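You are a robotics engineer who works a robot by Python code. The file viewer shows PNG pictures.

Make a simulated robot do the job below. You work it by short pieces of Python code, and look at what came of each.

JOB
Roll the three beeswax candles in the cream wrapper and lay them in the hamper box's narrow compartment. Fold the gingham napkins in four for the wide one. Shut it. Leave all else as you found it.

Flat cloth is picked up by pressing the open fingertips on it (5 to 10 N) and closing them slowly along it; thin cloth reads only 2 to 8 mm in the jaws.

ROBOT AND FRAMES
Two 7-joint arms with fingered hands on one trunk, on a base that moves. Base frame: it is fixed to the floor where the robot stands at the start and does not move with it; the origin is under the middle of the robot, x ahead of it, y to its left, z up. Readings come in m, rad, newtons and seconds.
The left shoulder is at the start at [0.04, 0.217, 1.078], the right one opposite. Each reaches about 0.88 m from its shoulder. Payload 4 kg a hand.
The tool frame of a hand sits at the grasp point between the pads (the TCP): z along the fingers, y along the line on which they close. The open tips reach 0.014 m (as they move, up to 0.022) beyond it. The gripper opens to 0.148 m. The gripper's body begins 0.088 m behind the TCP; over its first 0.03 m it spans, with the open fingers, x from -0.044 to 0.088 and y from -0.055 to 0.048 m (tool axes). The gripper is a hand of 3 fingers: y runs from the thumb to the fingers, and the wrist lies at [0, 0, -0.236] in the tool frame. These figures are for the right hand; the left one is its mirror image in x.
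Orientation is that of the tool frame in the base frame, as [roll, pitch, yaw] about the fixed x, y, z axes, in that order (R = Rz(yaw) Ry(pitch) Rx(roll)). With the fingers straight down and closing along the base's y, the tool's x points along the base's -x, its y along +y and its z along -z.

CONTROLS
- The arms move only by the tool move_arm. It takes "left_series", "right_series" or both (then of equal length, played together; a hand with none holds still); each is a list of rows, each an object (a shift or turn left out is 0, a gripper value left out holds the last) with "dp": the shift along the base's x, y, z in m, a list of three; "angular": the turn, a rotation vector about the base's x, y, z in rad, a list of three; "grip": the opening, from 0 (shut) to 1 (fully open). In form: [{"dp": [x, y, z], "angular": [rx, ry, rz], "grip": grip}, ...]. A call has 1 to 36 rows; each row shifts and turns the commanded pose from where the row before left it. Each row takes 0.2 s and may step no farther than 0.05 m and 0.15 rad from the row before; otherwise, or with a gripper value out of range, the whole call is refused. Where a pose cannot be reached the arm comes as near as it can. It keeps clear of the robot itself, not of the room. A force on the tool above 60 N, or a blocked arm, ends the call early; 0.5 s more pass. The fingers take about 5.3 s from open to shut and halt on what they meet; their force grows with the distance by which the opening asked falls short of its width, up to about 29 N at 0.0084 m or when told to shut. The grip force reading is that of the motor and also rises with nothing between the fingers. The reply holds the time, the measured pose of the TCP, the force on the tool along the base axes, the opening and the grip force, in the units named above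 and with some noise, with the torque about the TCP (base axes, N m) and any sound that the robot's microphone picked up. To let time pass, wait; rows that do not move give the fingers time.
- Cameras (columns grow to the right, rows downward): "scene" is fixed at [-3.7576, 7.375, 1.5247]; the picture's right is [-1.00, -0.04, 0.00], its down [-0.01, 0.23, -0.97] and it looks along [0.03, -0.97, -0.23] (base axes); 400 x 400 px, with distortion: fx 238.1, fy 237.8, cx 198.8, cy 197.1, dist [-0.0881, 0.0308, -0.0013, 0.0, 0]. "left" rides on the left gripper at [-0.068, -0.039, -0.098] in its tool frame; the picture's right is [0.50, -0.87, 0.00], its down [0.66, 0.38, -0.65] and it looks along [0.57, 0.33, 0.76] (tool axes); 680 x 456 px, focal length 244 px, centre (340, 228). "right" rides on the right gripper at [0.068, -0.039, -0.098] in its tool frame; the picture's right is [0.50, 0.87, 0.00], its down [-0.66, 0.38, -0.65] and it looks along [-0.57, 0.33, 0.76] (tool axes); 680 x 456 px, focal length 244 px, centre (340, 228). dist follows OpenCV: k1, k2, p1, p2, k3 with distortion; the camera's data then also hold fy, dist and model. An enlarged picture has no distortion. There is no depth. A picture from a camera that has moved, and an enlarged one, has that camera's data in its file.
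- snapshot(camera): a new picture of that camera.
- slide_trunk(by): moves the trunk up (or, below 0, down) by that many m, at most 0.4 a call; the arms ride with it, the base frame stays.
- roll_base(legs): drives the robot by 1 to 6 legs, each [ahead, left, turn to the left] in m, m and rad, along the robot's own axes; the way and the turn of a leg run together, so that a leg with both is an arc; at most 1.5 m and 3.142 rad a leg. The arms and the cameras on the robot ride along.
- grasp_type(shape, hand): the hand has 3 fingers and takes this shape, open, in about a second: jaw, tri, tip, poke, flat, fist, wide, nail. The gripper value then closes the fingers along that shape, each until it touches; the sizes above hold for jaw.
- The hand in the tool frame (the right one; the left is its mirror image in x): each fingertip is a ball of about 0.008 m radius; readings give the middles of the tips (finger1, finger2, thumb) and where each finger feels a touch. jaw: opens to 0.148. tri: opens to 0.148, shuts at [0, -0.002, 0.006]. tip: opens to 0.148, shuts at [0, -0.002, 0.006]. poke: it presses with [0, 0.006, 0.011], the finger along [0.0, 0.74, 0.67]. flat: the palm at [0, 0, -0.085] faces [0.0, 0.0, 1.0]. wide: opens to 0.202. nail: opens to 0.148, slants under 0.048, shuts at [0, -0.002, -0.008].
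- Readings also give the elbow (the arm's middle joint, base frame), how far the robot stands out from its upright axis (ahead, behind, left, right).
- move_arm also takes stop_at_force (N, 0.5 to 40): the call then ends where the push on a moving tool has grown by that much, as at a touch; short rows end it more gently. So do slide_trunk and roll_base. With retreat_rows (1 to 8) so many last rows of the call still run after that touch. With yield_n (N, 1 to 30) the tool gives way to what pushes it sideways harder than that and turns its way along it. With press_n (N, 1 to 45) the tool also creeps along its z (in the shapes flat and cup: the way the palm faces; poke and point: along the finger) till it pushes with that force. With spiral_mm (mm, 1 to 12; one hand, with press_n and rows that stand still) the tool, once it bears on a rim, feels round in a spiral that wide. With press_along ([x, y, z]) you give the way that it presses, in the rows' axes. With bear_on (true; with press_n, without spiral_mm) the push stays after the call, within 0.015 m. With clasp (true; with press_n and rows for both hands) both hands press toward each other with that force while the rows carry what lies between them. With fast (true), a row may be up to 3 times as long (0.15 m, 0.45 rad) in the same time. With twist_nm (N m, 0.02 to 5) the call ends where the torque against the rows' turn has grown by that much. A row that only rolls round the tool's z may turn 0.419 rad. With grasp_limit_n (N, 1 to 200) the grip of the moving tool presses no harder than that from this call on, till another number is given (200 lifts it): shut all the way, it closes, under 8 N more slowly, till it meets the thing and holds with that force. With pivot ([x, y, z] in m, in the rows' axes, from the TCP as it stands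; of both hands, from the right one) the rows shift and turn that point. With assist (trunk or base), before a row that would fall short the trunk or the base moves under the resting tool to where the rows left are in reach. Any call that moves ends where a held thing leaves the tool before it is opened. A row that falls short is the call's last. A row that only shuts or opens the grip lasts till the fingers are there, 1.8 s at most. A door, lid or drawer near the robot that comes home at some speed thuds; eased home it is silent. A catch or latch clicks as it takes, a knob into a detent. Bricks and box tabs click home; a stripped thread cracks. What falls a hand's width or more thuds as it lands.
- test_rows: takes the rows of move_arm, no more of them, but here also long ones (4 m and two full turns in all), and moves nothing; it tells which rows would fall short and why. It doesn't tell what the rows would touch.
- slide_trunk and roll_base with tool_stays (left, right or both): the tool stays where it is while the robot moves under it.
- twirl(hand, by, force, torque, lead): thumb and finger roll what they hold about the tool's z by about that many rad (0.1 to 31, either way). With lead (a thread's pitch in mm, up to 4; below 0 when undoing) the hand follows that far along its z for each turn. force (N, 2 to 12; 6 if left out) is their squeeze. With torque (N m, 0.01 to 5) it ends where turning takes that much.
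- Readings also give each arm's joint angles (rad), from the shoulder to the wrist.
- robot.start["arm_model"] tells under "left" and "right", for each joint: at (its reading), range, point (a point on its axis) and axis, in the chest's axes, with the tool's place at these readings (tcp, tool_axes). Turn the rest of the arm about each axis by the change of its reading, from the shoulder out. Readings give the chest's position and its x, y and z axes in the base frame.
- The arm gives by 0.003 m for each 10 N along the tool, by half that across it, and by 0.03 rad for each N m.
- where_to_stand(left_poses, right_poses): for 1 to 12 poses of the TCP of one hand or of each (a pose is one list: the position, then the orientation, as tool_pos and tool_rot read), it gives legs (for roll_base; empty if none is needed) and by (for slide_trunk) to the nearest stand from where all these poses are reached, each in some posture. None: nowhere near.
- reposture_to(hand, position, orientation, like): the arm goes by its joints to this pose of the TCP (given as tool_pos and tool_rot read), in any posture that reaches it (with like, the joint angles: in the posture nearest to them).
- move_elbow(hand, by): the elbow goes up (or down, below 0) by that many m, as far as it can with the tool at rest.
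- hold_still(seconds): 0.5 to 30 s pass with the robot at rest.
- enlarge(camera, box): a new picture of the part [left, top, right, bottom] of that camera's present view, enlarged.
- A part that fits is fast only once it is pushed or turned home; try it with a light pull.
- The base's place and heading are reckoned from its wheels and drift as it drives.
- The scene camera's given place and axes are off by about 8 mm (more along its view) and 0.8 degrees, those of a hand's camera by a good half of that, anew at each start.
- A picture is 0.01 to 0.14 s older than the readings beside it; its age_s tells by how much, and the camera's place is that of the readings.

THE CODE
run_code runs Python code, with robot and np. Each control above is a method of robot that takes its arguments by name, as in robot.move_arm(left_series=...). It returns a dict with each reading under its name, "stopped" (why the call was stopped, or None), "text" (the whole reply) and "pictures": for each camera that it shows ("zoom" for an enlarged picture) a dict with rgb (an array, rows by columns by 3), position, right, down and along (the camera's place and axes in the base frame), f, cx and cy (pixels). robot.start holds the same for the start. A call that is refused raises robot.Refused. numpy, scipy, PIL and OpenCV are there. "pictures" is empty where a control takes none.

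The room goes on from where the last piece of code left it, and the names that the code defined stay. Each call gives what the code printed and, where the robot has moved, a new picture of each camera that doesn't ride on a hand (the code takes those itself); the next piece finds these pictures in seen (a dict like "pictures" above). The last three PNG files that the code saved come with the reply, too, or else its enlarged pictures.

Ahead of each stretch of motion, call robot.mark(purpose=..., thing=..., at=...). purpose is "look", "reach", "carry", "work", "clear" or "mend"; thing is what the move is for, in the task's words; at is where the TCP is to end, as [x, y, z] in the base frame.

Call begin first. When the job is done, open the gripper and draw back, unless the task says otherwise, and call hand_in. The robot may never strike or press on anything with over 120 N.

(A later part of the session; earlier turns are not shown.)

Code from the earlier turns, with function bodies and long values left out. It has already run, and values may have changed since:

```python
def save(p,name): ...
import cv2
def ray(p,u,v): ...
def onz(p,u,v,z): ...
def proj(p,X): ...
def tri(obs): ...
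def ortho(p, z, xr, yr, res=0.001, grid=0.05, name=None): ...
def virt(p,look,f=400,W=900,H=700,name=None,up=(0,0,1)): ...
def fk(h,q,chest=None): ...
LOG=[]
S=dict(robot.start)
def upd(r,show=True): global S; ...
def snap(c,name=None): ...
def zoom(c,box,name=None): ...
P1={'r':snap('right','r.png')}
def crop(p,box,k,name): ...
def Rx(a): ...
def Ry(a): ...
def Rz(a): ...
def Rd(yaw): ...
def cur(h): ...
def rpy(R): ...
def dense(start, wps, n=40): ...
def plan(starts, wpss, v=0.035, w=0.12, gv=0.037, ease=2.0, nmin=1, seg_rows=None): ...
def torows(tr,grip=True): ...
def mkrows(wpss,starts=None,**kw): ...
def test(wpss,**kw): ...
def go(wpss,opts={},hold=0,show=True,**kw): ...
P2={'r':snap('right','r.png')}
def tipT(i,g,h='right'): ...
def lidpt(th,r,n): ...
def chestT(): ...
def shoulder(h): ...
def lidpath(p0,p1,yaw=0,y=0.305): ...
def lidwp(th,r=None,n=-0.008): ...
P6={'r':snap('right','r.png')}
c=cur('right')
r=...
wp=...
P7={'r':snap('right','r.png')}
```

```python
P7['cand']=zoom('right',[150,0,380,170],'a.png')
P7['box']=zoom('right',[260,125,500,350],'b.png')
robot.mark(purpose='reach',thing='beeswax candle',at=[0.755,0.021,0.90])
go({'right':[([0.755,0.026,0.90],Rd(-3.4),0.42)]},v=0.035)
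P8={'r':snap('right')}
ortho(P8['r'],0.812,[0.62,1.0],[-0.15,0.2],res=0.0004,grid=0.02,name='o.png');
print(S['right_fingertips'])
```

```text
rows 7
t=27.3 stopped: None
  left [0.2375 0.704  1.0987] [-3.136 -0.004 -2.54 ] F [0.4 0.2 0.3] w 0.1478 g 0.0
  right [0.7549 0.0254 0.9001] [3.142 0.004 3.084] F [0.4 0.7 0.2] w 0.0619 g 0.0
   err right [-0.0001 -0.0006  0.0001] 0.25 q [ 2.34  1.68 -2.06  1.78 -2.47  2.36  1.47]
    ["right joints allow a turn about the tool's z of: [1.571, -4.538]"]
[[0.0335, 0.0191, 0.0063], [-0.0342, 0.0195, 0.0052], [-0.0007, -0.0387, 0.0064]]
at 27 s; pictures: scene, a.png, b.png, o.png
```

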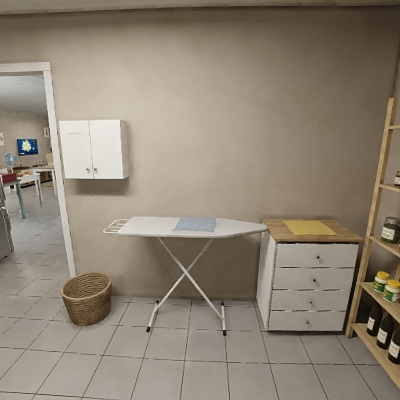

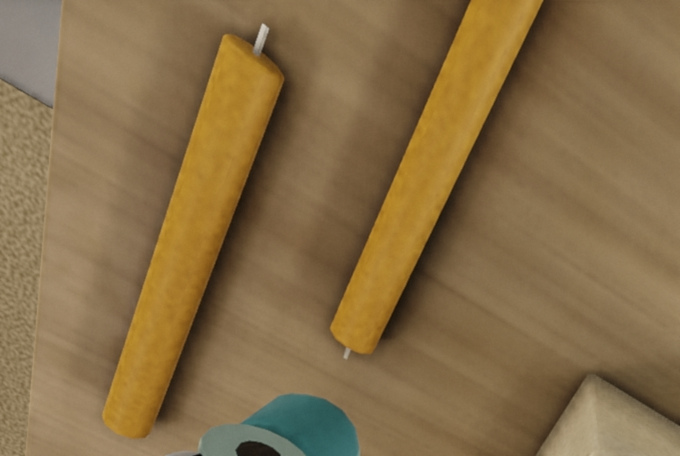

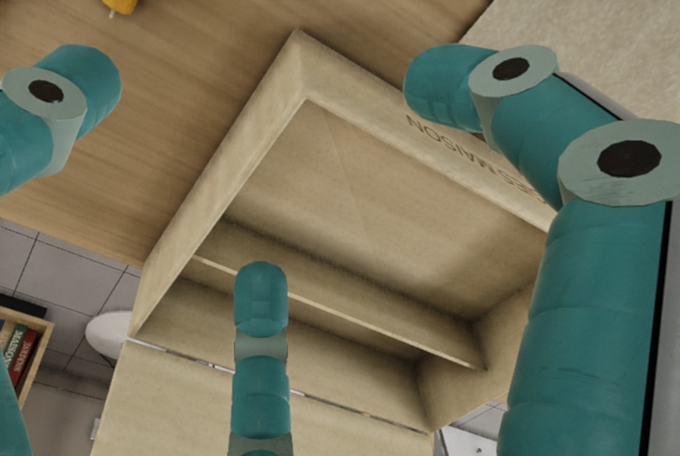

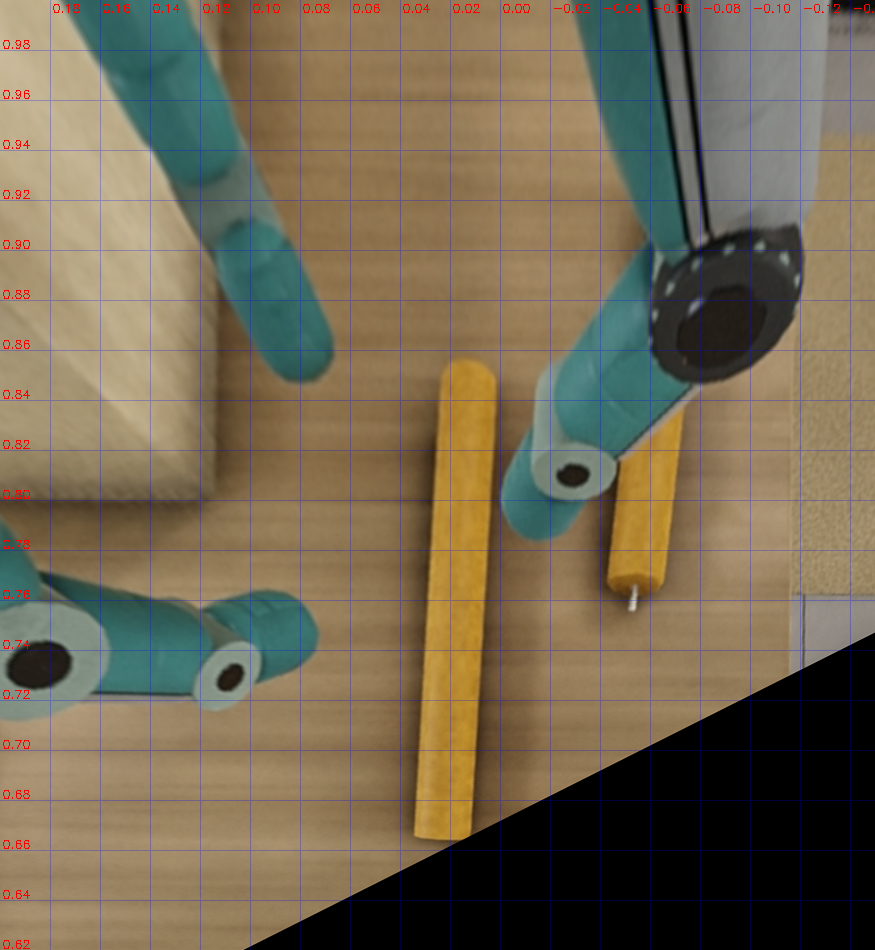

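```python
def gray(im): 
    g=cv2.cvtColor(im,cv2.COLOR_RGB2GRAY).astype(np.float32);return g-cv2.GaussianBlur(g,(0,0),8)
def sweep(pa,pb,xr,yr,zs,res=0.0005,m=0.004):
    out=[]
    for z in zs:
        a=gray(ortho(pa,z,xr,yr,res,0));b=gray(ortho(pb,z,[xr[0]-m,xr[1]+m],[yr[0]-m,yr[1]+m],res,0))
        cc=cv2.matchTemplate(b,a,cv2.TM_CCOEFF_NORMED);k=np.unravel_index(cc.argmax(),cc.shape)
        out.append((round(z,4),round(float(cc[cc.shape[0]//2,cc.shape[1]//2]),3),round(float(cc.max()),3),np.round((m-np.array(k)*res)*1000,1).tolist()))
    return out
P8['z']=zoom('right',[150,0,420,200],'a.png')
p=P8['z']
uv=proj(p,[[0.766,-0.0535,0.812],[0.756,-0.053,0.812]])[0];print(uv)
print(tri([(P7['cand'],257,54),(p,*uv[0])]),tri([(P7['cand'],266,25),(p,*uv[1])]))
for o in sweep(P7['cand'],P8['z'],[0.75,0.78],[-0.07,-0.035],np.arange(0.8,0.822,0.002)): print(o)
ortho(P7['r'],0.811,[0.62,1.0],[-0.15,0.2],res=0.0004,grid=0.02,name='o.png');
# finger joints in the tool frame from the picture
def tool_of(p,h='right'):
    cp=np.array([0.068 if h=='right' else -0.068,-0.039,-0.098]);c=cur(h)
    q=dict(p);q['position']=c[1].T@(np.array(p['position'])-c[0])
    for k in('right','down','along'):q[k]=c[1].T@np.array(p[k])
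    return q
save(P8['r'],'r.png')
q=tool_of(P8['r']);print(q['position'],q['right'],q['down'],q['along'])
```

```text
[[223.3521 260.7918]
 [231.3896 230.4039]]
(array([ 0.7689, -0.0544,  0.805 ]), [array([-2.1, -0.9]), array([2.6, 0.6])]) (array([ 0.7589, -0.054 ,  0.8038]), [array([-2.5, -1.1]), array([3. , 0.7])])
(np.float64(0.8), 0.622, 0.635, [0.5, -0.5])
(np.float64(0.802), 0.625, 0.63, [0.5, -1.0])
(np.float64(0.804), 0.594, 0.643, [0.0, -1.0])
(np.float64(0.806), 0.534, 0.644, [-0.5, -1.0])
(np.float64(0.808), 0.466, 0.637, [-1.5, -1.0])
(np.float64(0.81), 0.4, 0.626, [-2.0, -1.0])
(np.float64(0.812), 0.332, 0.609, [-2.5, -1.0])
(np.float64(0.814), 0.263, 0.611, [-2.5, -1.5])
(np.float64(0.816), 0.196, 0.61, [-3.0, -1.5])
(np.float64(0.818), 0.136, 0.604, [-4.0, -1.5])
(np.float64(0.82), 0.083, 0.588, [-4.0, -1.5])
[ 0.0682 -0.0385 -0.0971] [0.4998 0.8662 0.    ] [-0.6554  0.3782 -0.6537] [-0.5663  0.3268  0.7567]
at 27 s; pictures: a.png, o.png, r.png
```

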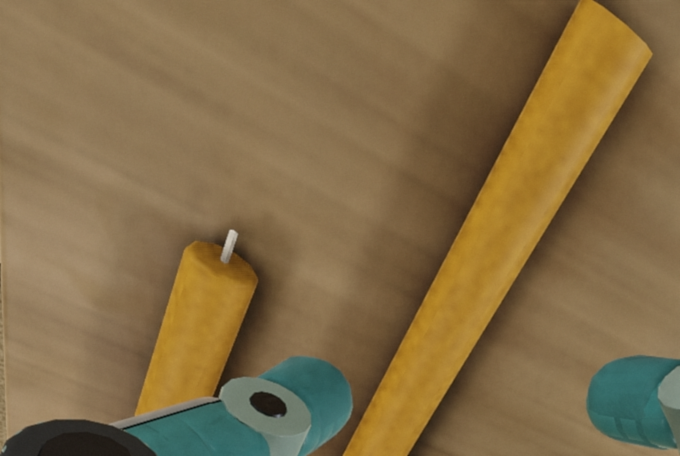

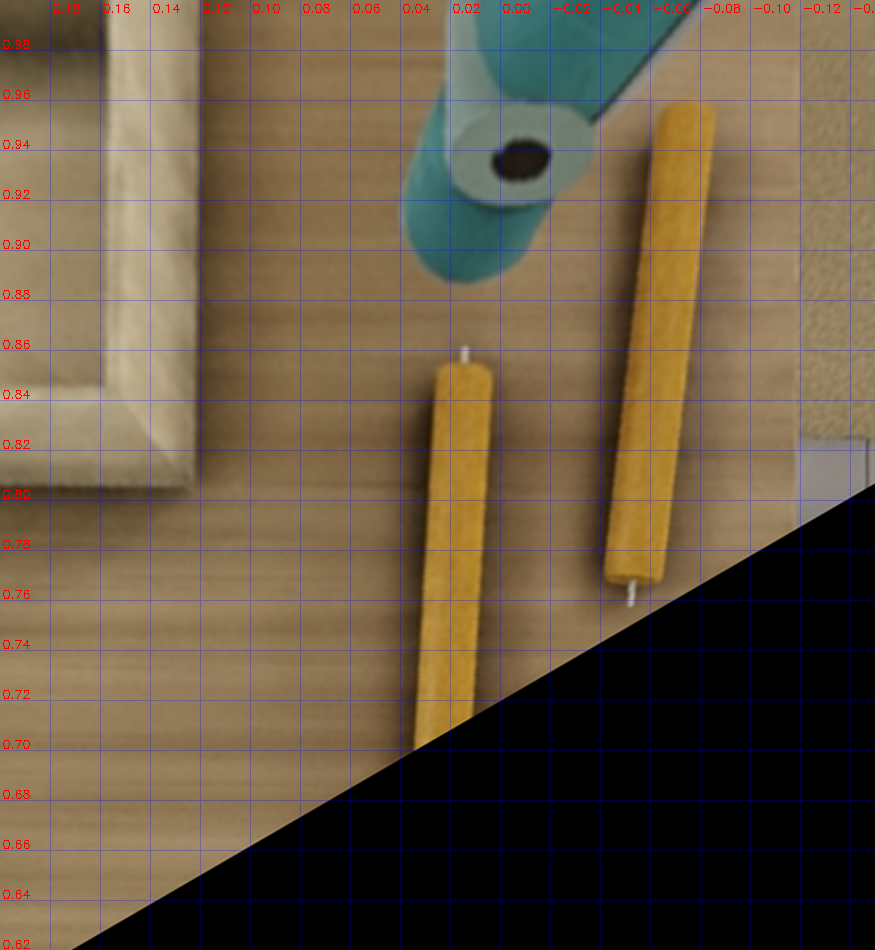

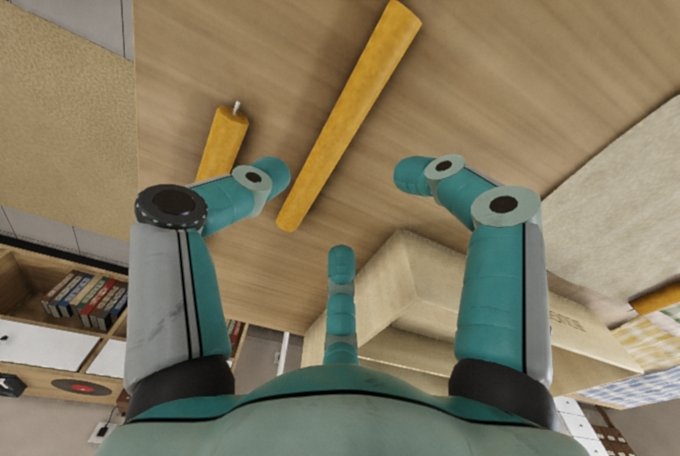

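```python
robot.mark(purpose='reach',thing='beeswax candle',at=[0.759,0.026,0.815])
go({'right':[([0.759,0.026,0.828],Rd(-3.2))]},v=0.025,show=False)
go({'right':[([0.759,0.026,0.804],Rd(-3.2))]},v=0.002,ease=0,opts=dict(stop_at_force=3))
print([l for l in LOG[-1]['text'].split('\n') if 'touch' in l],S['right_fingertips'])
snap('right','r.png');
```

```text
rows 13
t=31.1 stopped: stopped in row 10 (right hand): the force on the tool changed by as much as was asked; the commanded pose now lies on the row's line, as far along as the tool got
  left [0.2378 0.7041 1.0986] [-3.135 -0.003 -2.539] F [0.2 0.1 0.1] w 0.1478 g 0.0
  right [0.7593 0.0258 0.8153] [-3.14  -0.002  3.084] F [-0.3  0.1  0.4] w 0.0621 g 0.1
   err right [ 0.0003 -0.0002  0.0113] 0.18 q [ 2.15  1.69 -2.16  1.78 -2.26  1.91  1.72]
    ["right joints allow a turn about the tool's z of: [1.222, -4.712]", "stopped in row 10 (right hand): the force on the tool changed by as much as was asked; the commanded pose now lies on the row's line, as far along as the tool got"]
['right_touch: [[0.032, 0.0231, 0.0146], -, -]'] [[0.0335, 0.0191, 0.0063], [-0.0342, 0.0195, 0.0052], [-0.0007, -0.0387, 0.0064]]
at 31 s; pictures: scene, r.png
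```

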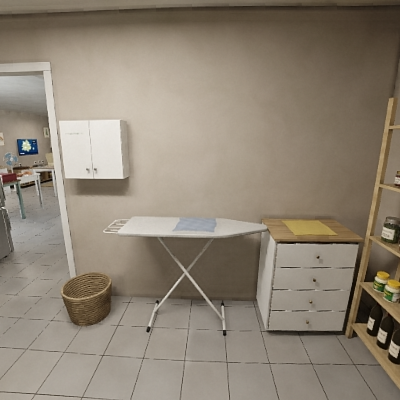

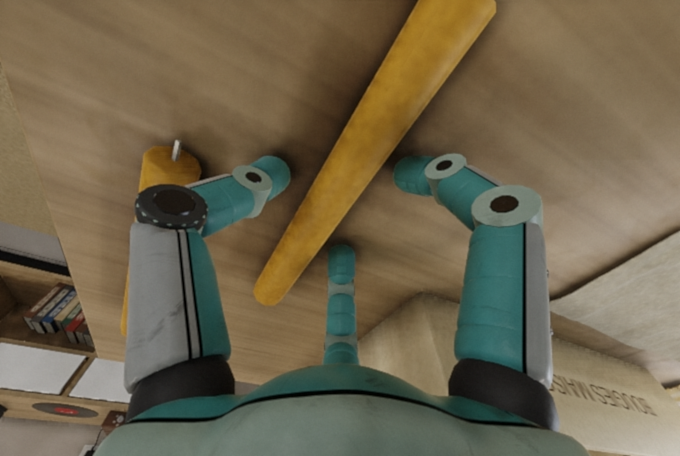

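```python
ZT=0.8005
def touch(): print([l for l in LOG[-1]['text'].split('\n') if 'touch' in l])
def raw(show=True,**kw):
    r=robot.move_arm(**kw);upd(r,show);LOG.append({k:v for k,v in r.items() if k!='pictures'})
    if show:
        extra=[l for l in r['text'].split('\n') if not any(l.startswith(x) for x in ('clock','left_','right_','trunk travel','robot x','stands out','chest','right joints allow','left joints allow'))]
        if extra: print('   ',extra)
    return r
robot.mark(purpose='reach',thing='beeswax candle',at=[0.759,0.026,0.8165])
raw(right_series=[{'dp':[0,0,0.0012],'grip':0.38},{'grip':0.0}],grasp_limit_n=10)
touch();print(S['right_fingertips'])
snap('right','r.png');
```

```text
t=34.1 stopped: None
  left [0.2376 0.704  1.0987] [-3.136 -0.004 -2.54 ] F [0.2 0.  0.3] w 0.1478 g 0.0
  right [0.7587 0.0255 0.8154] [-3.14   0.     3.084] F [-0.2  0.5  0.1] w 0.0312 g 10.5
['right_touch: [-, [0.0007, 0.0021, 0.0019], [0.0008, -0.0236, 0.0044]]']
[[0.0126, 0.0074, 0.001], [-0.0002, 0.0059, 0.0029], [0.0, -0.0292, 0.0056]]
at 34 s; pictures: scene, r.png
```

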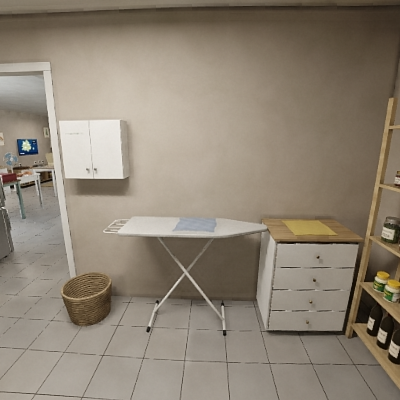

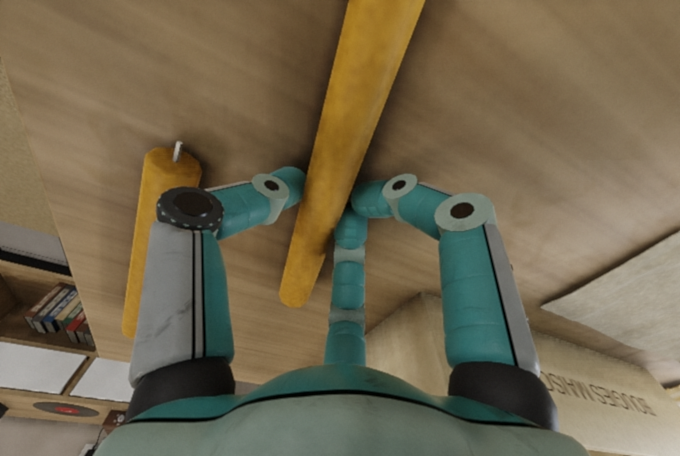

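```python
def candle_axis(p,z,xr,yr,res=0.0005,name=None):
    im=ortho(p,z,xr,yr,res,0)
    hsv=cv2.cvtColor(im,cv2.COLOR_RGB2HSV)
    m=((hsv[...,1]>185)&(hsv[...,0]>12)&(hsv[...,0]<28)&(hsv[...,2]>50)).astype(np.uint8)
    m=cv2.morphologyEx(m,cv2.MORPH_OPEN,np.ones((5,5)))
    n,lab,st,ce=cv2.connectedComponentsWithStats(m)
    out=[]
    for i in range(1,n):
        if st[i,4]*res*res<3e-4: continue
        rr,cc=np.nonzero(lab==i);X=np.c_[xr[1]-rr*res,yr[1]-cc*res]
        mu=X.mean(0);u,s,vt=np.linalg.svd(X-mu,full_matrices=False);d=vt[0]*np.sign(vt[0][np.abs(vt[0]).argmax()])
        t=(X-mu)@d;w=(X-mu)@np.array([-d[1],d[0]])
        out.append(dict(c=mu,ang=np.degrees(np.arctan2(d[1],d[0])),a=mu+d*t.min(),b=mu+d*t.max(),w=np.percentile(w,99)-np.percentile(w,1)))
    if name: ortho(p,z,xr,yr,res,0.02,name)
    return out
p=snap('right')
for o in candle_axis(p,0.8115-0.003,[0.62,1.0],[-0.12,0.12],name='o.png'): print(o)
ortho(P1['r'],0.798,[0.45,0.85],[0.18,0.62],res=0.0005,grid=0.02,name='a.png');
ortho(P2['r'],0.798,[0.45,0.85],[0.18,0.62],res=0.0005,grid=0.02,name='b.png');
```

```text
{'c': array([0.7729, 0.0164]), 'ang': np.float64(10.990384025750208), 'a': array([ 0.6785, -0.0019]), 'b': array([0.8572, 0.0328]), 'w': np.float64(0.01871567245595261)}
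{'c': array([ 0.7706, -0.0536]), 'ang': np.float64(110.89328094003201), 'a': array([ 0.7747, -0.0645]), 'b': array([ 0.7664, -0.0427]), 'w': np.float64(0.01851476419852336)}
at 34 s; pictures: o.png, a.png, b.png
```

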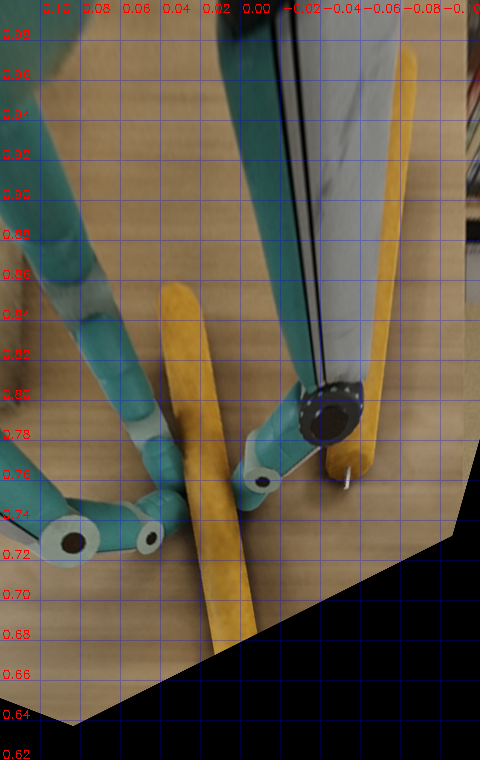

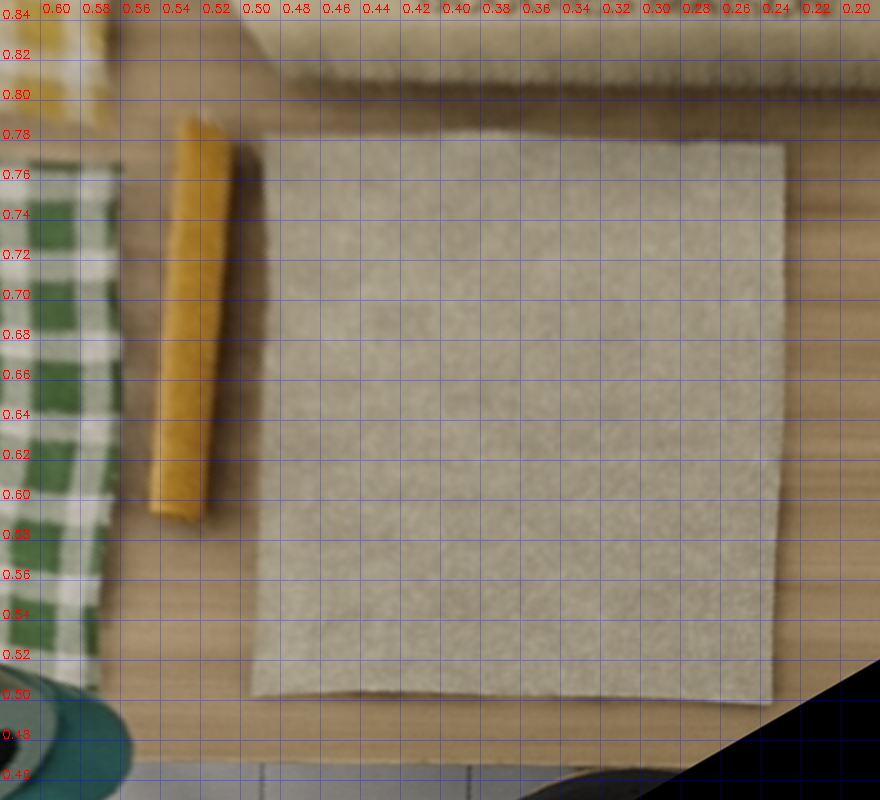

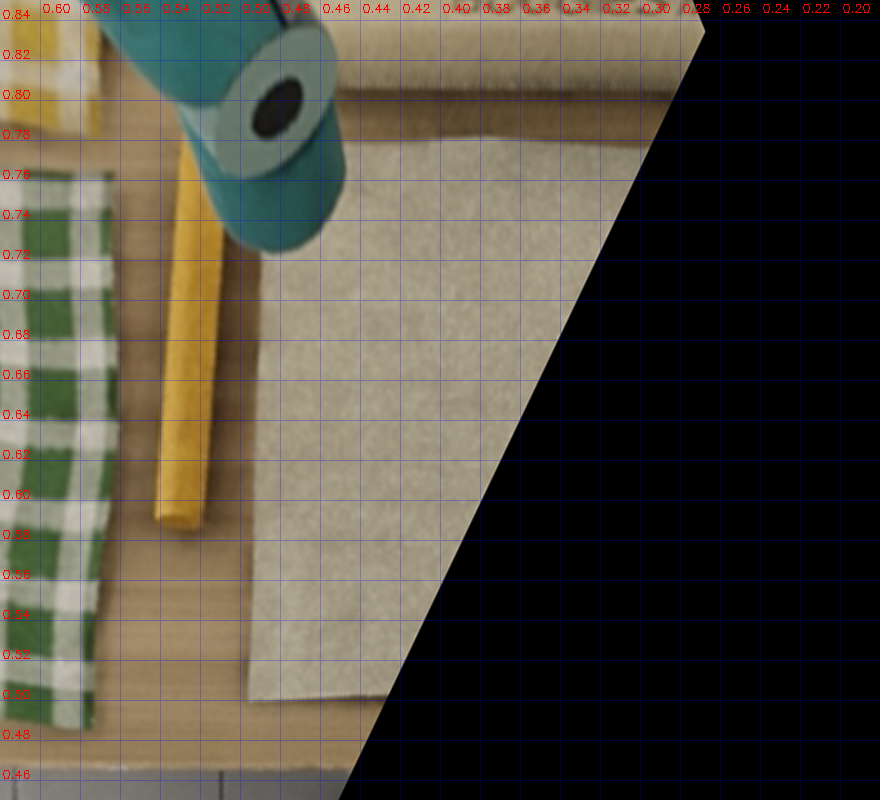

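```python
c=cur('right')
cin=c[1].T@(np.array([0.761,0.014,0.8115])-c[0]);print(cin)
Rp=Rd(74.2)
tgt=np.array([0.60,0.364,0.8115+0.002])-Rp@cin
wp=[(c[0]+[-0.005,0.003,0.06],c[1]),([0.66,0.18,0.93],Rd(35)),(tgt+[0,-0.01,0.075],Rd(70)),(tgt+[0,0,0.03],Rp)]
r=test({'right':wp+[(tgt,Rp)]})
if 'every row is in reach' in r['text']:
    robot.mark(purpose='carry',thing='beeswax candle',at=list(map(float,tgt)))
    go({'right':wp},v=0.03,w=0.11)
    touch();print(S['right_fingertips'])
    p=snap('right','r.png')
    for o in candle_axis(p,0.8115+0.029,[0.45,0.8],[0.2,0.55],name='o.png'): print(o)
    ortho(p,0.799,[0.45,0.85],[0.18,0.62],res=0.0005,grid=0.02,name='a.png');
```

```text
[-0.003  -0.0113  0.0039]
rows 17 every row is in reach
right fingertips at the last pose, as now bent (base frame): [[0.578, 0.354, 0.817], [0.583, 0.367, 0.815], [0.616, 0.357, 0.813]]
rows 19
t=39.1 stopped: None
  left [0.2368 0.7052 1.0984] [-3.135 -0.004 -2.539] F [0.1 0.6 0.1] w 0.1478 g 0.1
  right [0.589  0.3656 0.8484] [ 3.14   0.002 -1.843] F [-0.6  0.2  0.4] w 0.0298 g 10.1
   err right [0.0007 0.0014 0.001 ] 0.25 q [ 1.81  0.86 -1.84  2.31 -2.02  1.67  1.79]
    ["right joints allow a turn about the tool's z of: [1.92, -4.887]"]
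['right_touch: [-, [0.0006, 0.003, 0.0032], [0.0018, -0.0227, 0.0049]]']
[[0.0135, 0.0079, 0.0007], [0.0011, 0.0068, 0.0026], [0.0, -0.0283, 0.0045]]
{'c': array([0.7212, 0.4568]), 'ang': np.float64(27.983680288437736), 'a': array([0.7027, 0.447 ]), 'b': array([0.7411, 0.4674]), 'w': np.float64(0.025205129616429685)}
{'c': array([0.6256, 0.4643]), 'ang': np.float64(-17.780304881568885), 'a': array([0.5919, 0.4751]), 'b': array([0.6507, 0.4563]), 'w': np.float64(0.027377482392657002)}
{'c': array([0.5974, 0.3321]), 'ang': np.float64(86.22710174079063), 'a': array([0.594 , 0.2799]), 'b': array([0.6033, 0.4205]), 'w': np.float64(0.02174578742976494)}
at 39 s; pictures: scene, r.png, o.png, a.png
```

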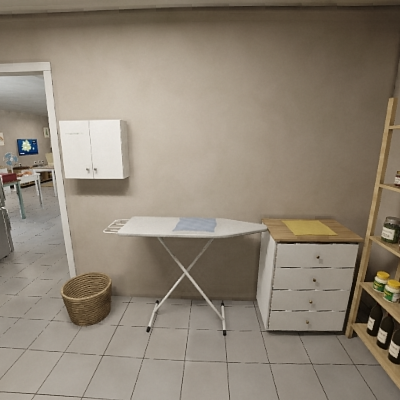

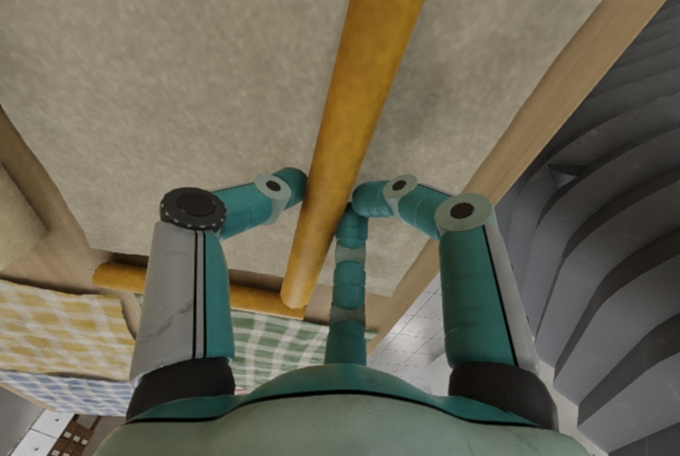

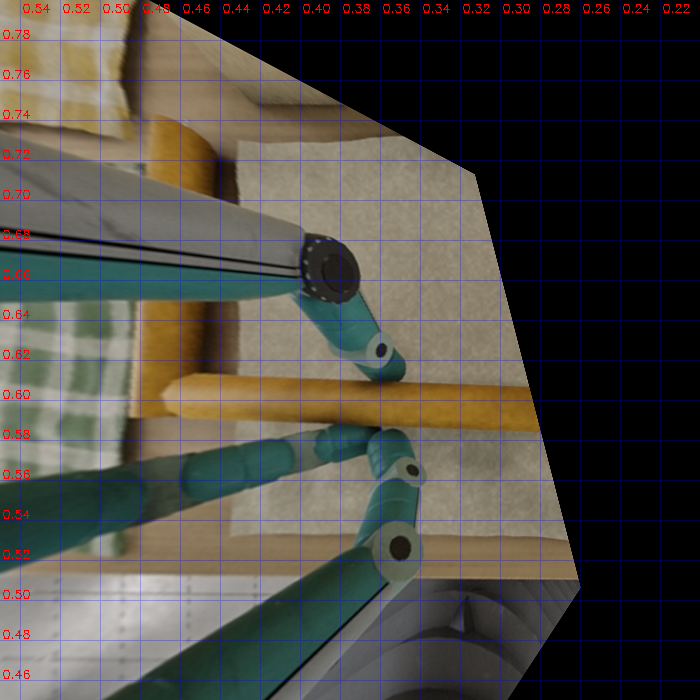

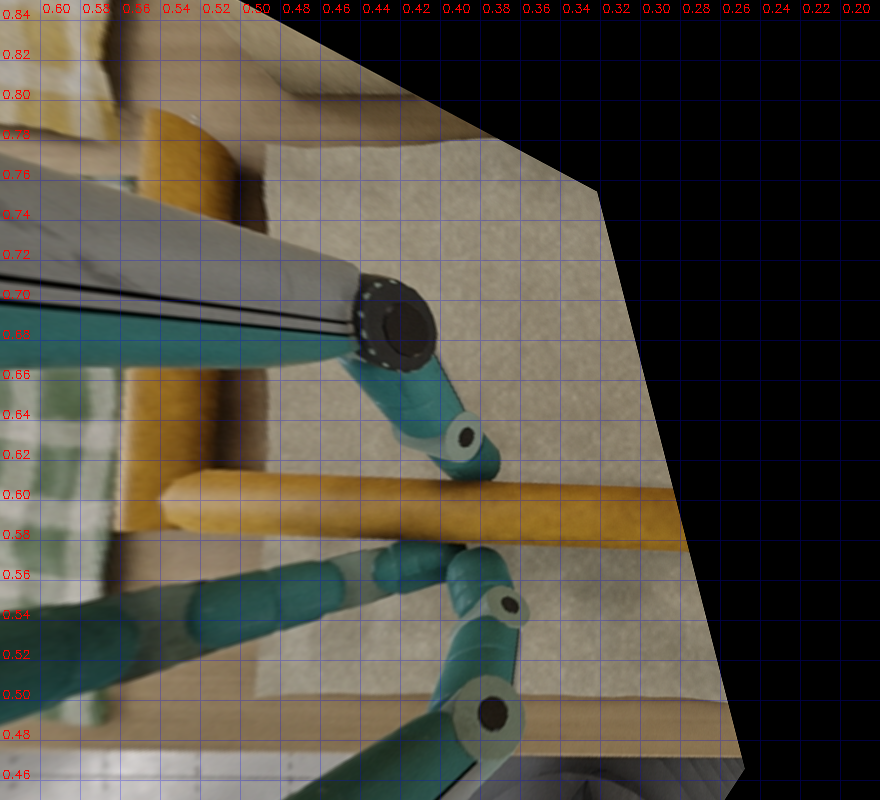

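```python
robot.mark(purpose='carry',thing='beeswax candle',at=list(map(float,tgt)))
c=cur('right')
go({'right':[([tgt[0]+0.001,tgt[1]-0.001,0.826],Rd(75))]},v=0.012,ease=1,show=False)
go({'right':[([tgt[0]+0.001,tgt[1]-0.001,0.815],Rd(75))]},v=0.002,ease=0,opts=dict(stop_at_force=3))
touch()
robot.mark(purpose='clear',thing='beeswax candle',at=[0.59,0.36,0.88])
raw(right_series=[{'grip':0.33}])
touch();print(S['right_fingertips'])
p=snap('right','r.png')
```

```text
rows 6
t=42.0 stopped: None
  left [0.2368 0.7051 1.0984] [-3.135 -0.004 -2.539] F [-0.1  0.3  0.1] w 0.1478 g 0.0
  right [0.5892 0.3632 0.8147] [-3.136  0.003 -1.834] F [0.2 0.8 0.2] w 0.0289 g 10.1
   err right [-0.0001 -0.     -0.0003] 0.37 q [ 1.73  0.86 -1.88  2.32 -2.12  1.63  1.83]
    ["right joints allow a turn about the tool's z of: [1.745, -5.061]"]
['right_touch: [-, [0.0011, 0.003, 0.0043], [0.0014, -0.0234, 0.0047]]']
t=42.9 stopped: None
  left [0.2367 0.7051 1.0984] [-3.135 -0.004 -2.539] F [0.  0.5 0. ] w 0.1478 g 0.0
  right [0.5892 0.3632 0.8153] [-3.136  0.003 -1.834] F [0.1 0.2 1.7] w 0.0492 g 0.2
[]
[[0.0272, 0.0159, 0.0059], [-0.0295, 0.0163, 0.0059], [0.0, -0.0324, 0.0066]]
at 43 s; pictures: scene, r.png
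```

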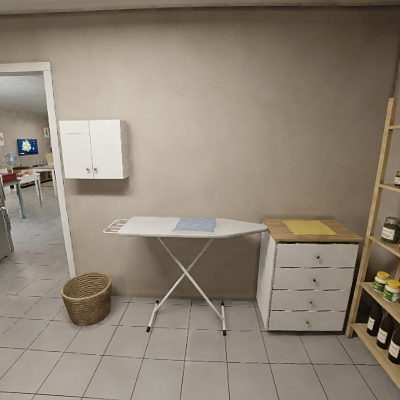

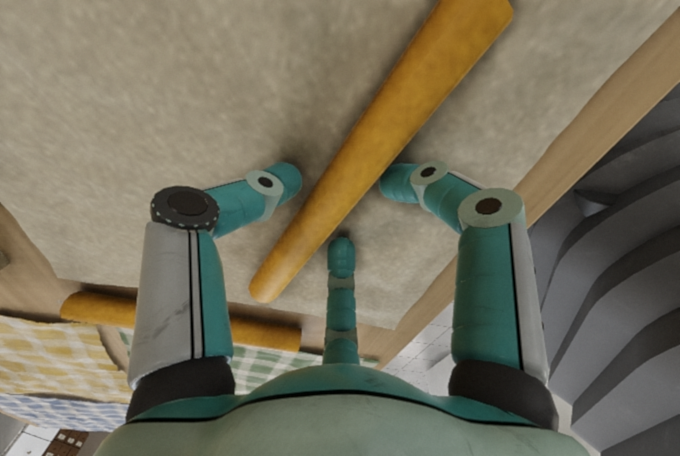

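```python
p=snap('right')
for o in candle_axis(p,0.8115,[0.45,0.8],[0.2,0.55],name='o.png'): print(o)
```

```text
{'c': array([0.7457, 0.5   ]), 'ang': np.float64(25.42625812564012), 'a': array([0.7145, 0.4852]), 'b': array([0.779 , 0.5159]), 'w': np.float64(0.039659049495657975)}
{'c': array([0.6177, 0.5094]), 'ang': np.float64(-13.75274549121823), 'a': array([0.585 , 0.5174]), 'b': array([0.651 , 0.5012]), 'w': np.float64(0.04171451358545897)}
{'c': array([0.5912, 0.3343]), 'ang': np.float64(68.17627316222651), 'a': array([0.5655, 0.2702]), 'b': array([0.6354, 0.4448]), 'w': np.float64(0.022213248734048514)}
at 43 s; pictures: o.png
```

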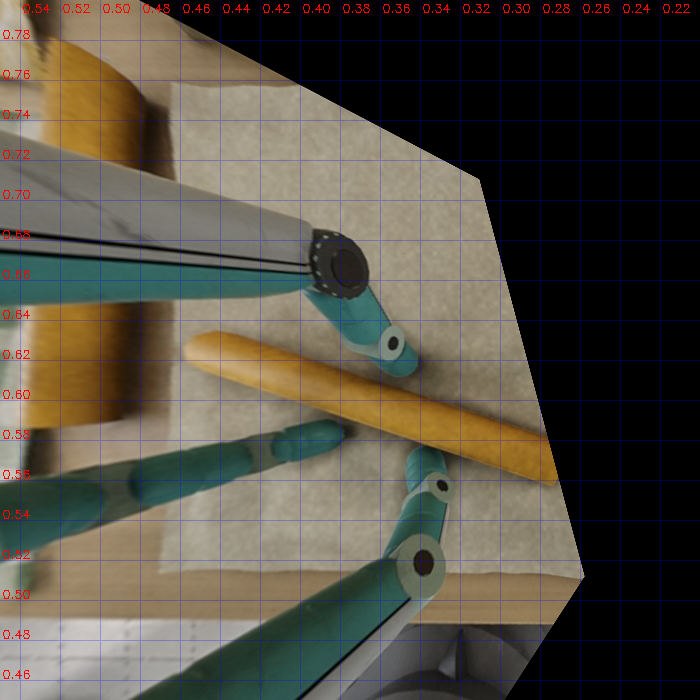

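```python
robot.mark(purpose='mend',thing='beeswax candle',at=[0.594,0.364,0.818])
c=cur('right')
raw(right_series=[{'dp':[0.003,-0.001,0.0025],'grip':0.30},{'grip':0.215},{}],grasp_limit_n=8)
touch();print(S['right_fingertips'])
go({'right':[([0.594,0.364,0.8185],Rd(88.5))]},w=0.06)
touch();print(S['right_fingertips'])
p=snap('right')
for o in candle_axis(p,0.8115,[0.45,0.8],[0.2,0.55],name='o.png'): print(o)
```

```text
t=43.7 stopped: stopped in row 2 (right hand): the held thing left the tool; the commanded pose is now the measured one
  left [0.2369 0.7051 1.0984] [-3.135 -0.004 -2.539] F [0.  0.3 0.2] w 0.1478 g 0.1
  right [0.5925 0.3627 0.8169] [-3.136  0.003 -1.834] F [-0.5  0.7  0.1] w 0.0405 g 7.9
    ['stopped in row 2 (right hand): the held thing left the tool; the commanded pose is now the measured one']
['right_touch: [[0.0173, 0.0038, 0.0032], [-0.0175, 0.0046, 0.0024], [-0.0003, -0.0182, 0.0037]]']
[[0.0178, 0.0111, 0.002], [-0.018, 0.0108, 0.0018], [0.0005, -0.0248, 0.0036]]
rows 6
t=45.5 stopped: None
  left [0.2367 0.7051 1.0984] [-3.135 -0.004 -2.539] F [0.  0.4 0.2] w 0.1478 g 0.1
  right [0.5945 0.364  0.8184] [-3.138 -0.002 -1.597] F [-0.9  0.2  0.1] w 0.0321 g 3.0
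   err right [ 0.0005  0.     -0.0001] 0.24 q [ 1.76  0.86 -1.9   2.3  -2.09  1.61  1.57]
    ["right joints allow a turn about the tool's z of: [2.094, -4.712]"]
['right_touch: [[0.0159, 0.0053, 0.0049], [-0.0175, 0.005, 0.0048], [0.0003, -0.018, 0.0059]]']
[[0.0153, 0.0107, 0.0051], [-0.0169, 0.0124, 0.0039], [0.0003, -0.025, 0.0062]]
{'c': array([0.7248, 0.5017]), 'ang': np.float64(-2.0044863043513543), 'a': array([0.6827, 0.5032]), 'b': array([0.77  , 0.5001]), 'w': np.float64(0.03586585237893548)}
{'c': array([0.6022, 0.512 ]), 'ang': np.float64(111.05854554463042), 'a': array([0.6111, 0.4888]), 'b': array([0.5935, 0.5346]), 'w': np.float64(0.026544398696339472)}
{'c': array([0.6021, 0.3269]), 'ang': np.float64(84.76038361339533), 'a': array([0.5968, 0.2688]), 'b': array([0.6124, 0.4395]), 'w': np.float64(0.02285280349772286)}
at 45 s; pictures: scene, o.png
```

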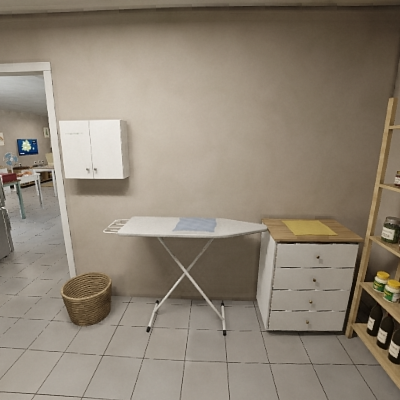

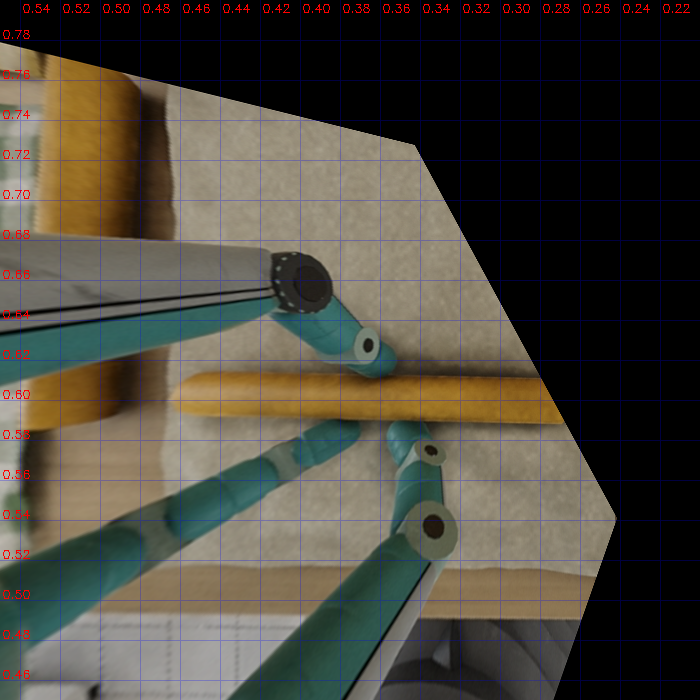

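```python
robot.mark(purpose='clear',thing='beeswax candle',at=[0.594,0.364,0.87])
raw(right_series=[{'dp':[0,0,-0.0008],'grip':0.24},{'dp':[0,0,0.0003],'grip':0.27},{'dp':[0,0,0.002],'grip':0.30}],show=False)
touch()
p=snap('right')
for o in candle_axis(p,0.8115,[0.55,0.66],[0.25,0.43]): print(o)
for yaw in (176.5,-3.5):
    wp=[([0.594,0.364,0.85],Rd(88.5),0.34),([0.64,0.44,0.90],Rd((88.5+yaw)/2),0.36),([0.688,0.52,0.88],Rd(yaw),0.36),([0.688,0.52,0.82],Rd(yaw),0.36)]
    test({'right':wp})
```

```text
[]
{'c': array([0.602, 0.326]), 'ang': np.float64(85.05023279935422), 'a': array([0.5971, 0.2694]), 'b': array([0.611 , 0.4301]), 'w': np.float64(0.022942445106423785)}
rows 18 every row is in reach
right fingertips at the last pose, as now bent (base frame): [[0.713, 0.503, 0.814], [0.661, 0.506, 0.814], [0.69, 0.549, 0.814]]
rows 19 every row is in reach
right fingertips at the last pose, as now bent (base frame): [[0.663, 0.536, 0.814], [0.715, 0.533, 0.814], [0.686, 0.49, 0.814]]
at 47 s; pictures: scene
```

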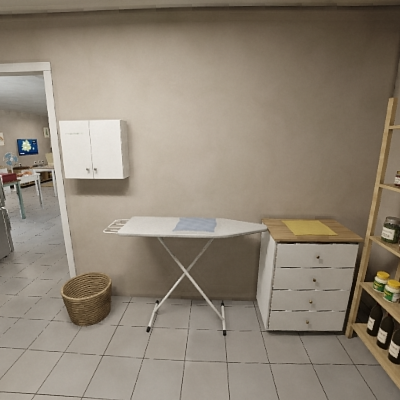

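```python
yaw=-3.5
robot.mark(purpose='reach',thing='second beeswax candle',at=[0.688,0.53,0.817])
wp=[([0.594,0.364,0.85],Rd(88.5),0.34),([0.64,0.44,0.89],Rd((88.5+yaw)/2),0.38),([0.688,0.53,0.87],Rd(yaw),0.38)]
go({'right':wp},w=0.13)
p=snap('right','r.png')
for o in candle_axis(p,0.8105,[0.55,0.85],[0.42,0.62],name='o.png'): print(o)
```

```text
rows 16
t=50.7 stopped: None
  left [0.2365 0.7056 1.0983] [-3.135 -0.004 -2.539] F [0.1 0.2 0.3] w 0.1478 g 0.1
  right [0.688  0.5303 0.8696] [3.14  0.002 3.079] F [-0.5  0.4  0.5] w 0.0545 g 0.2
   err right [ 0.      0.0003 -0.0004] 0.17 q [ 1.71  0.47 -1.7   1.54 -2.02  1.82  2.72]
    ["right joints allow a turn about the tool's z of: [0.698, -5.76]"]
{'c': array([0.6883, 0.5175]), 'ang': np.float64(-3.634597128591738), 'a': array([0.5941, 0.5235]), 'b': array([0.7798, 0.5117]), 'w': np.float64(0.013370243521411668)}
at 51 s; pictures: scene, r.png, o.png
```

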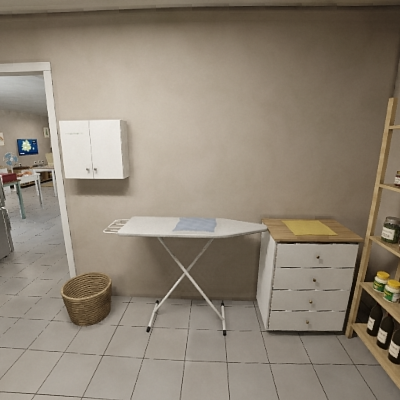

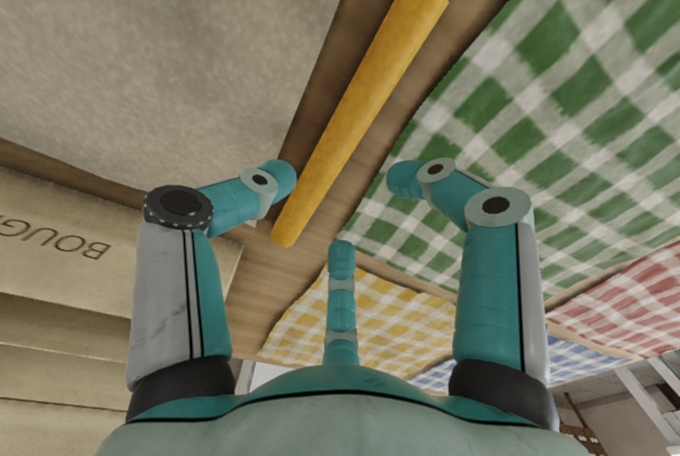

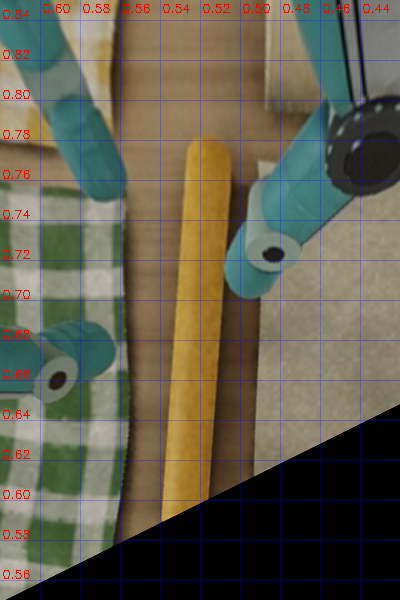

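```python
robot.mark(purpose='reach',thing='second beeswax candle',at=[0.6815,0.5287,0.817])
go({'right':[([0.6815,0.5287,0.84],Rd(-3.6),0.37),([0.6815,0.5287,0.8168],Rd(-3.6),0.33)]},v=0.015,show=False)
raw(right_series=[{'grip':0.27},{'grip':0.19},{}],grasp_limit_n=10)
touch();print(S['right_fingertips'])
p=snap('right','r.png')
```

```text
t=54.3 stopped: None
  left [0.2365 0.7057 1.0983] [-3.135 -0.004 -2.539] F [0.  0.3 0.3] w 0.1478 g 0.1
  right [0.6817 0.5289 0.8167] [3.14  0.002 3.08 ] F [-0.7  0.   0.8] w 0.0308 g 9.5
['right_touch: [[0.0135, 0.0034, 0.005], [-0.013, 0.0047, 0.0037], [0.0003, -0.0183, 0.0054]]']
[[0.0138, 0.0099, 0.003], [-0.0121, 0.0108, 0.0027], [0.0002, -0.0243, 0.0046]]
at 54 s; pictures: scene, r.png
```

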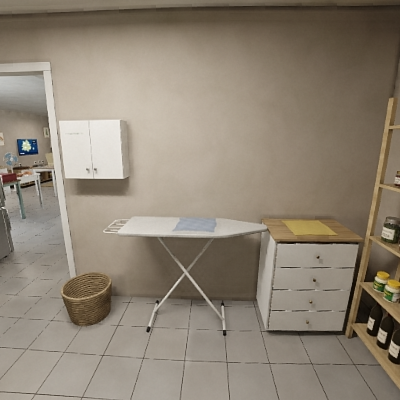

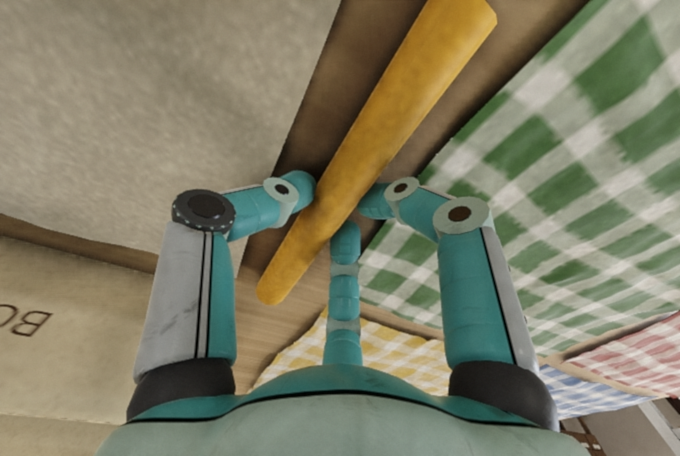

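```python
c=cur('right')
cin=np.array([0,-0.007,0.0052])
Rp=Rz(-1.5)@Ry(28)@Rd(90)
tgt=np.array([0.6255,0.364,0.8225])-Rp@cin
wp=[(c[0]+[-0.002,-0.003,0.05],c[1]),([0.655,0.44,0.895],Ry(10)@Rd(45)),(tgt+[0.004,0.003,0.05],Rz(-4)@Ry(25)@Rd(90)),(tgt+[0.002,0,0.02],Rp)]
r=test({'right':wp+[(tgt,Rp)]})
if 'every row is in reach' in r['text']:
    robot.mark(purpose='carry',thing='second beeswax candle',at=list(map(float,tgt)))
    go({'right':wp},v=0.03,w=0.11)
    touch();print(S['right_fingertips'])
    p=snap('right','r.png')
    ortho(p,0.812,[0.5,0.72],[0.22,0.52],res=0.0004,grid=0.02,name='a.png');
    ortho(p,0.8425,[0.5,0.72],[0.22,0.52],res=0.0004,grid=0.02,name='b.png');
```

```text
rows 19 every row is in reach
right fingertips at the last pose, as now bent (base frame): [[0.611, 0.35, 0.833], [0.611, 0.376, 0.833], [0.64, 0.363, 0.814]]
rows 20
t=58.9 stopped: None
  left [0.2368 0.7049 1.0985] [-3.135 -0.004 -2.539] F [ 0.1 -0.1  0.2] w 0.1478 g 0.0
  right [0.6233 0.3633 0.8504] [ 2.653  0.002 -1.599] F [-0.2 -0.7 -0.9] w 0.0298 g 7.1
   err right [-0.0005 -0.0008  0.    ] 0.16 q [ 1.67  0.92 -1.77  1.82 -1.61  1.78  0.91]
    ["right joints allow a turn about the tool's z of: [2.094, -3.84]"]
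['right_touch: [[0.0129, 0.0042, 0.0047], [-0.013, 0.0046, 0.0041], [-0.0009, -0.0182, 0.0049]]']
[[0.0137, 0.0103, 0.0044], [-0.0129, 0.0091, 0.0048], [-0.0005, -0.024, 0.0057]]
at 59 s; pictures: scene, r.png, a.png, b.png
```

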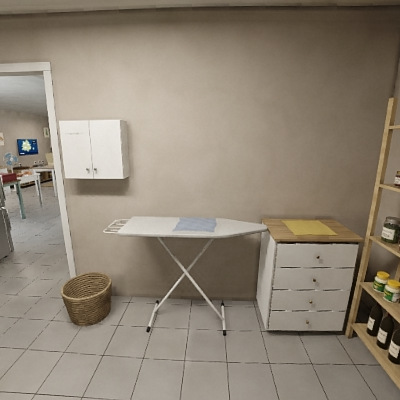

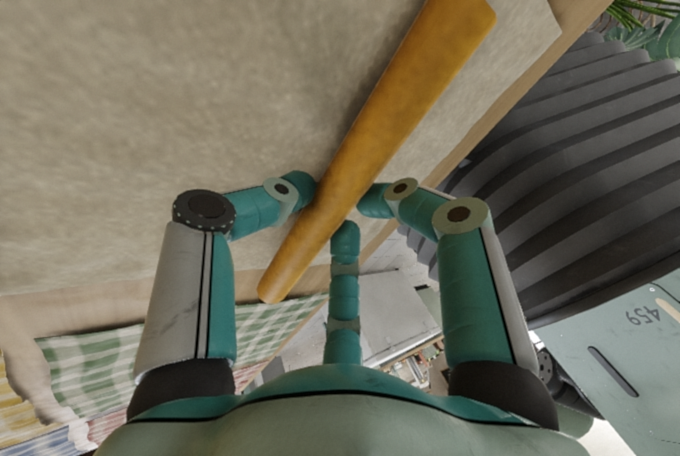

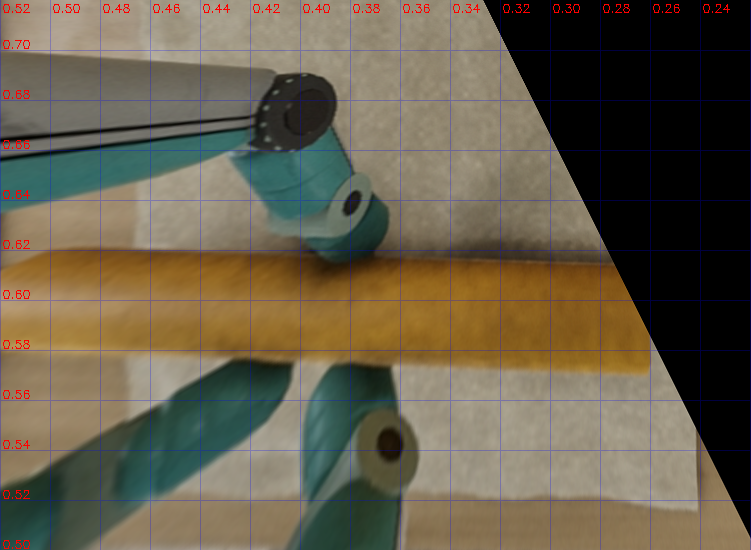

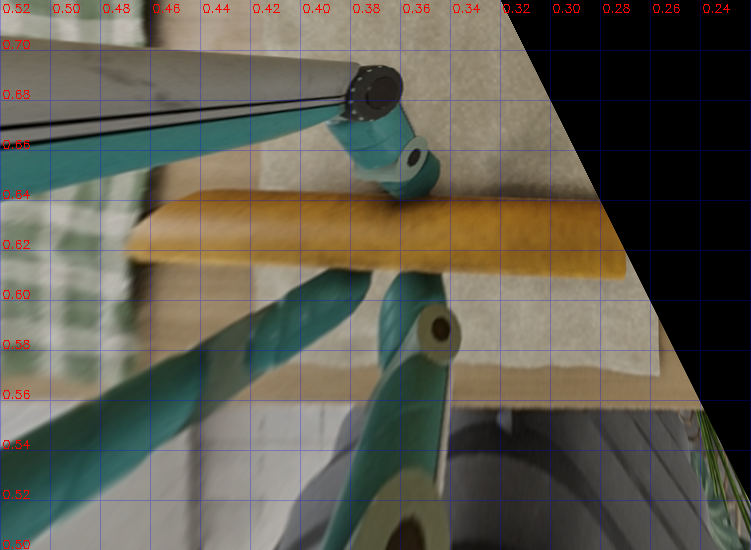

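```python
go({'right':[(tgt+[0.0005,0,-0.001],Rp)]},v=0.004,ease=1,opts=dict(stop_at_force=3))
touch()
robot.mark(purpose='clear',thing='second beeswax candle',at=[0.635,0.364,0.87])
raw(right_series=[{'grip':0.215},{'grip':0.24},{'grip':0.265},{'grip':0.29}])
touch()
p=snap('right','r.png')
ortho(p,0.812,[0.5,0.72],[0.22,0.52],res=0.0004,grid=0.02,name='a.png');
```

```text
rows 7
t=60.9 stopped: None
  left [0.237  0.705  1.0984] [-3.135 -0.004 -2.539] F [0.  0.1 0.2] w 0.1478 g 0.1
  right [0.6226 0.364  0.8294] [ 2.653  0.002 -1.599] F [-0.1 -0.2 -0.7] w 0.0296 g 4.7
   err right [ 0.0003 -0.0001  0.    ] 0.16 q [ 1.62  0.92 -1.77  1.82 -1.62  1.74  0.92]
    ["right joints allow a turn about the tool's z of: [2.094, -3.84]"]
['right_touch: [[0.0123, 0.0041, 0.0037], [-0.0144, 0.0042, 0.0044], [0.0008, -0.0181, 0.0062]]']
t=62.2 stopped: None
  left [0.2369 0.705  1.0984] [-3.135 -0.004 -2.539] F [0. 0. 0.] w 0.1478 g 0.1
  right [0.6227 0.3641 0.8298] [ 2.653  0.002 -1.599] F [-0.3 -0.4  0. ] w 0.0414 g 0.1
[]
at 62 s; pictures: scene, r.png, a.png
```

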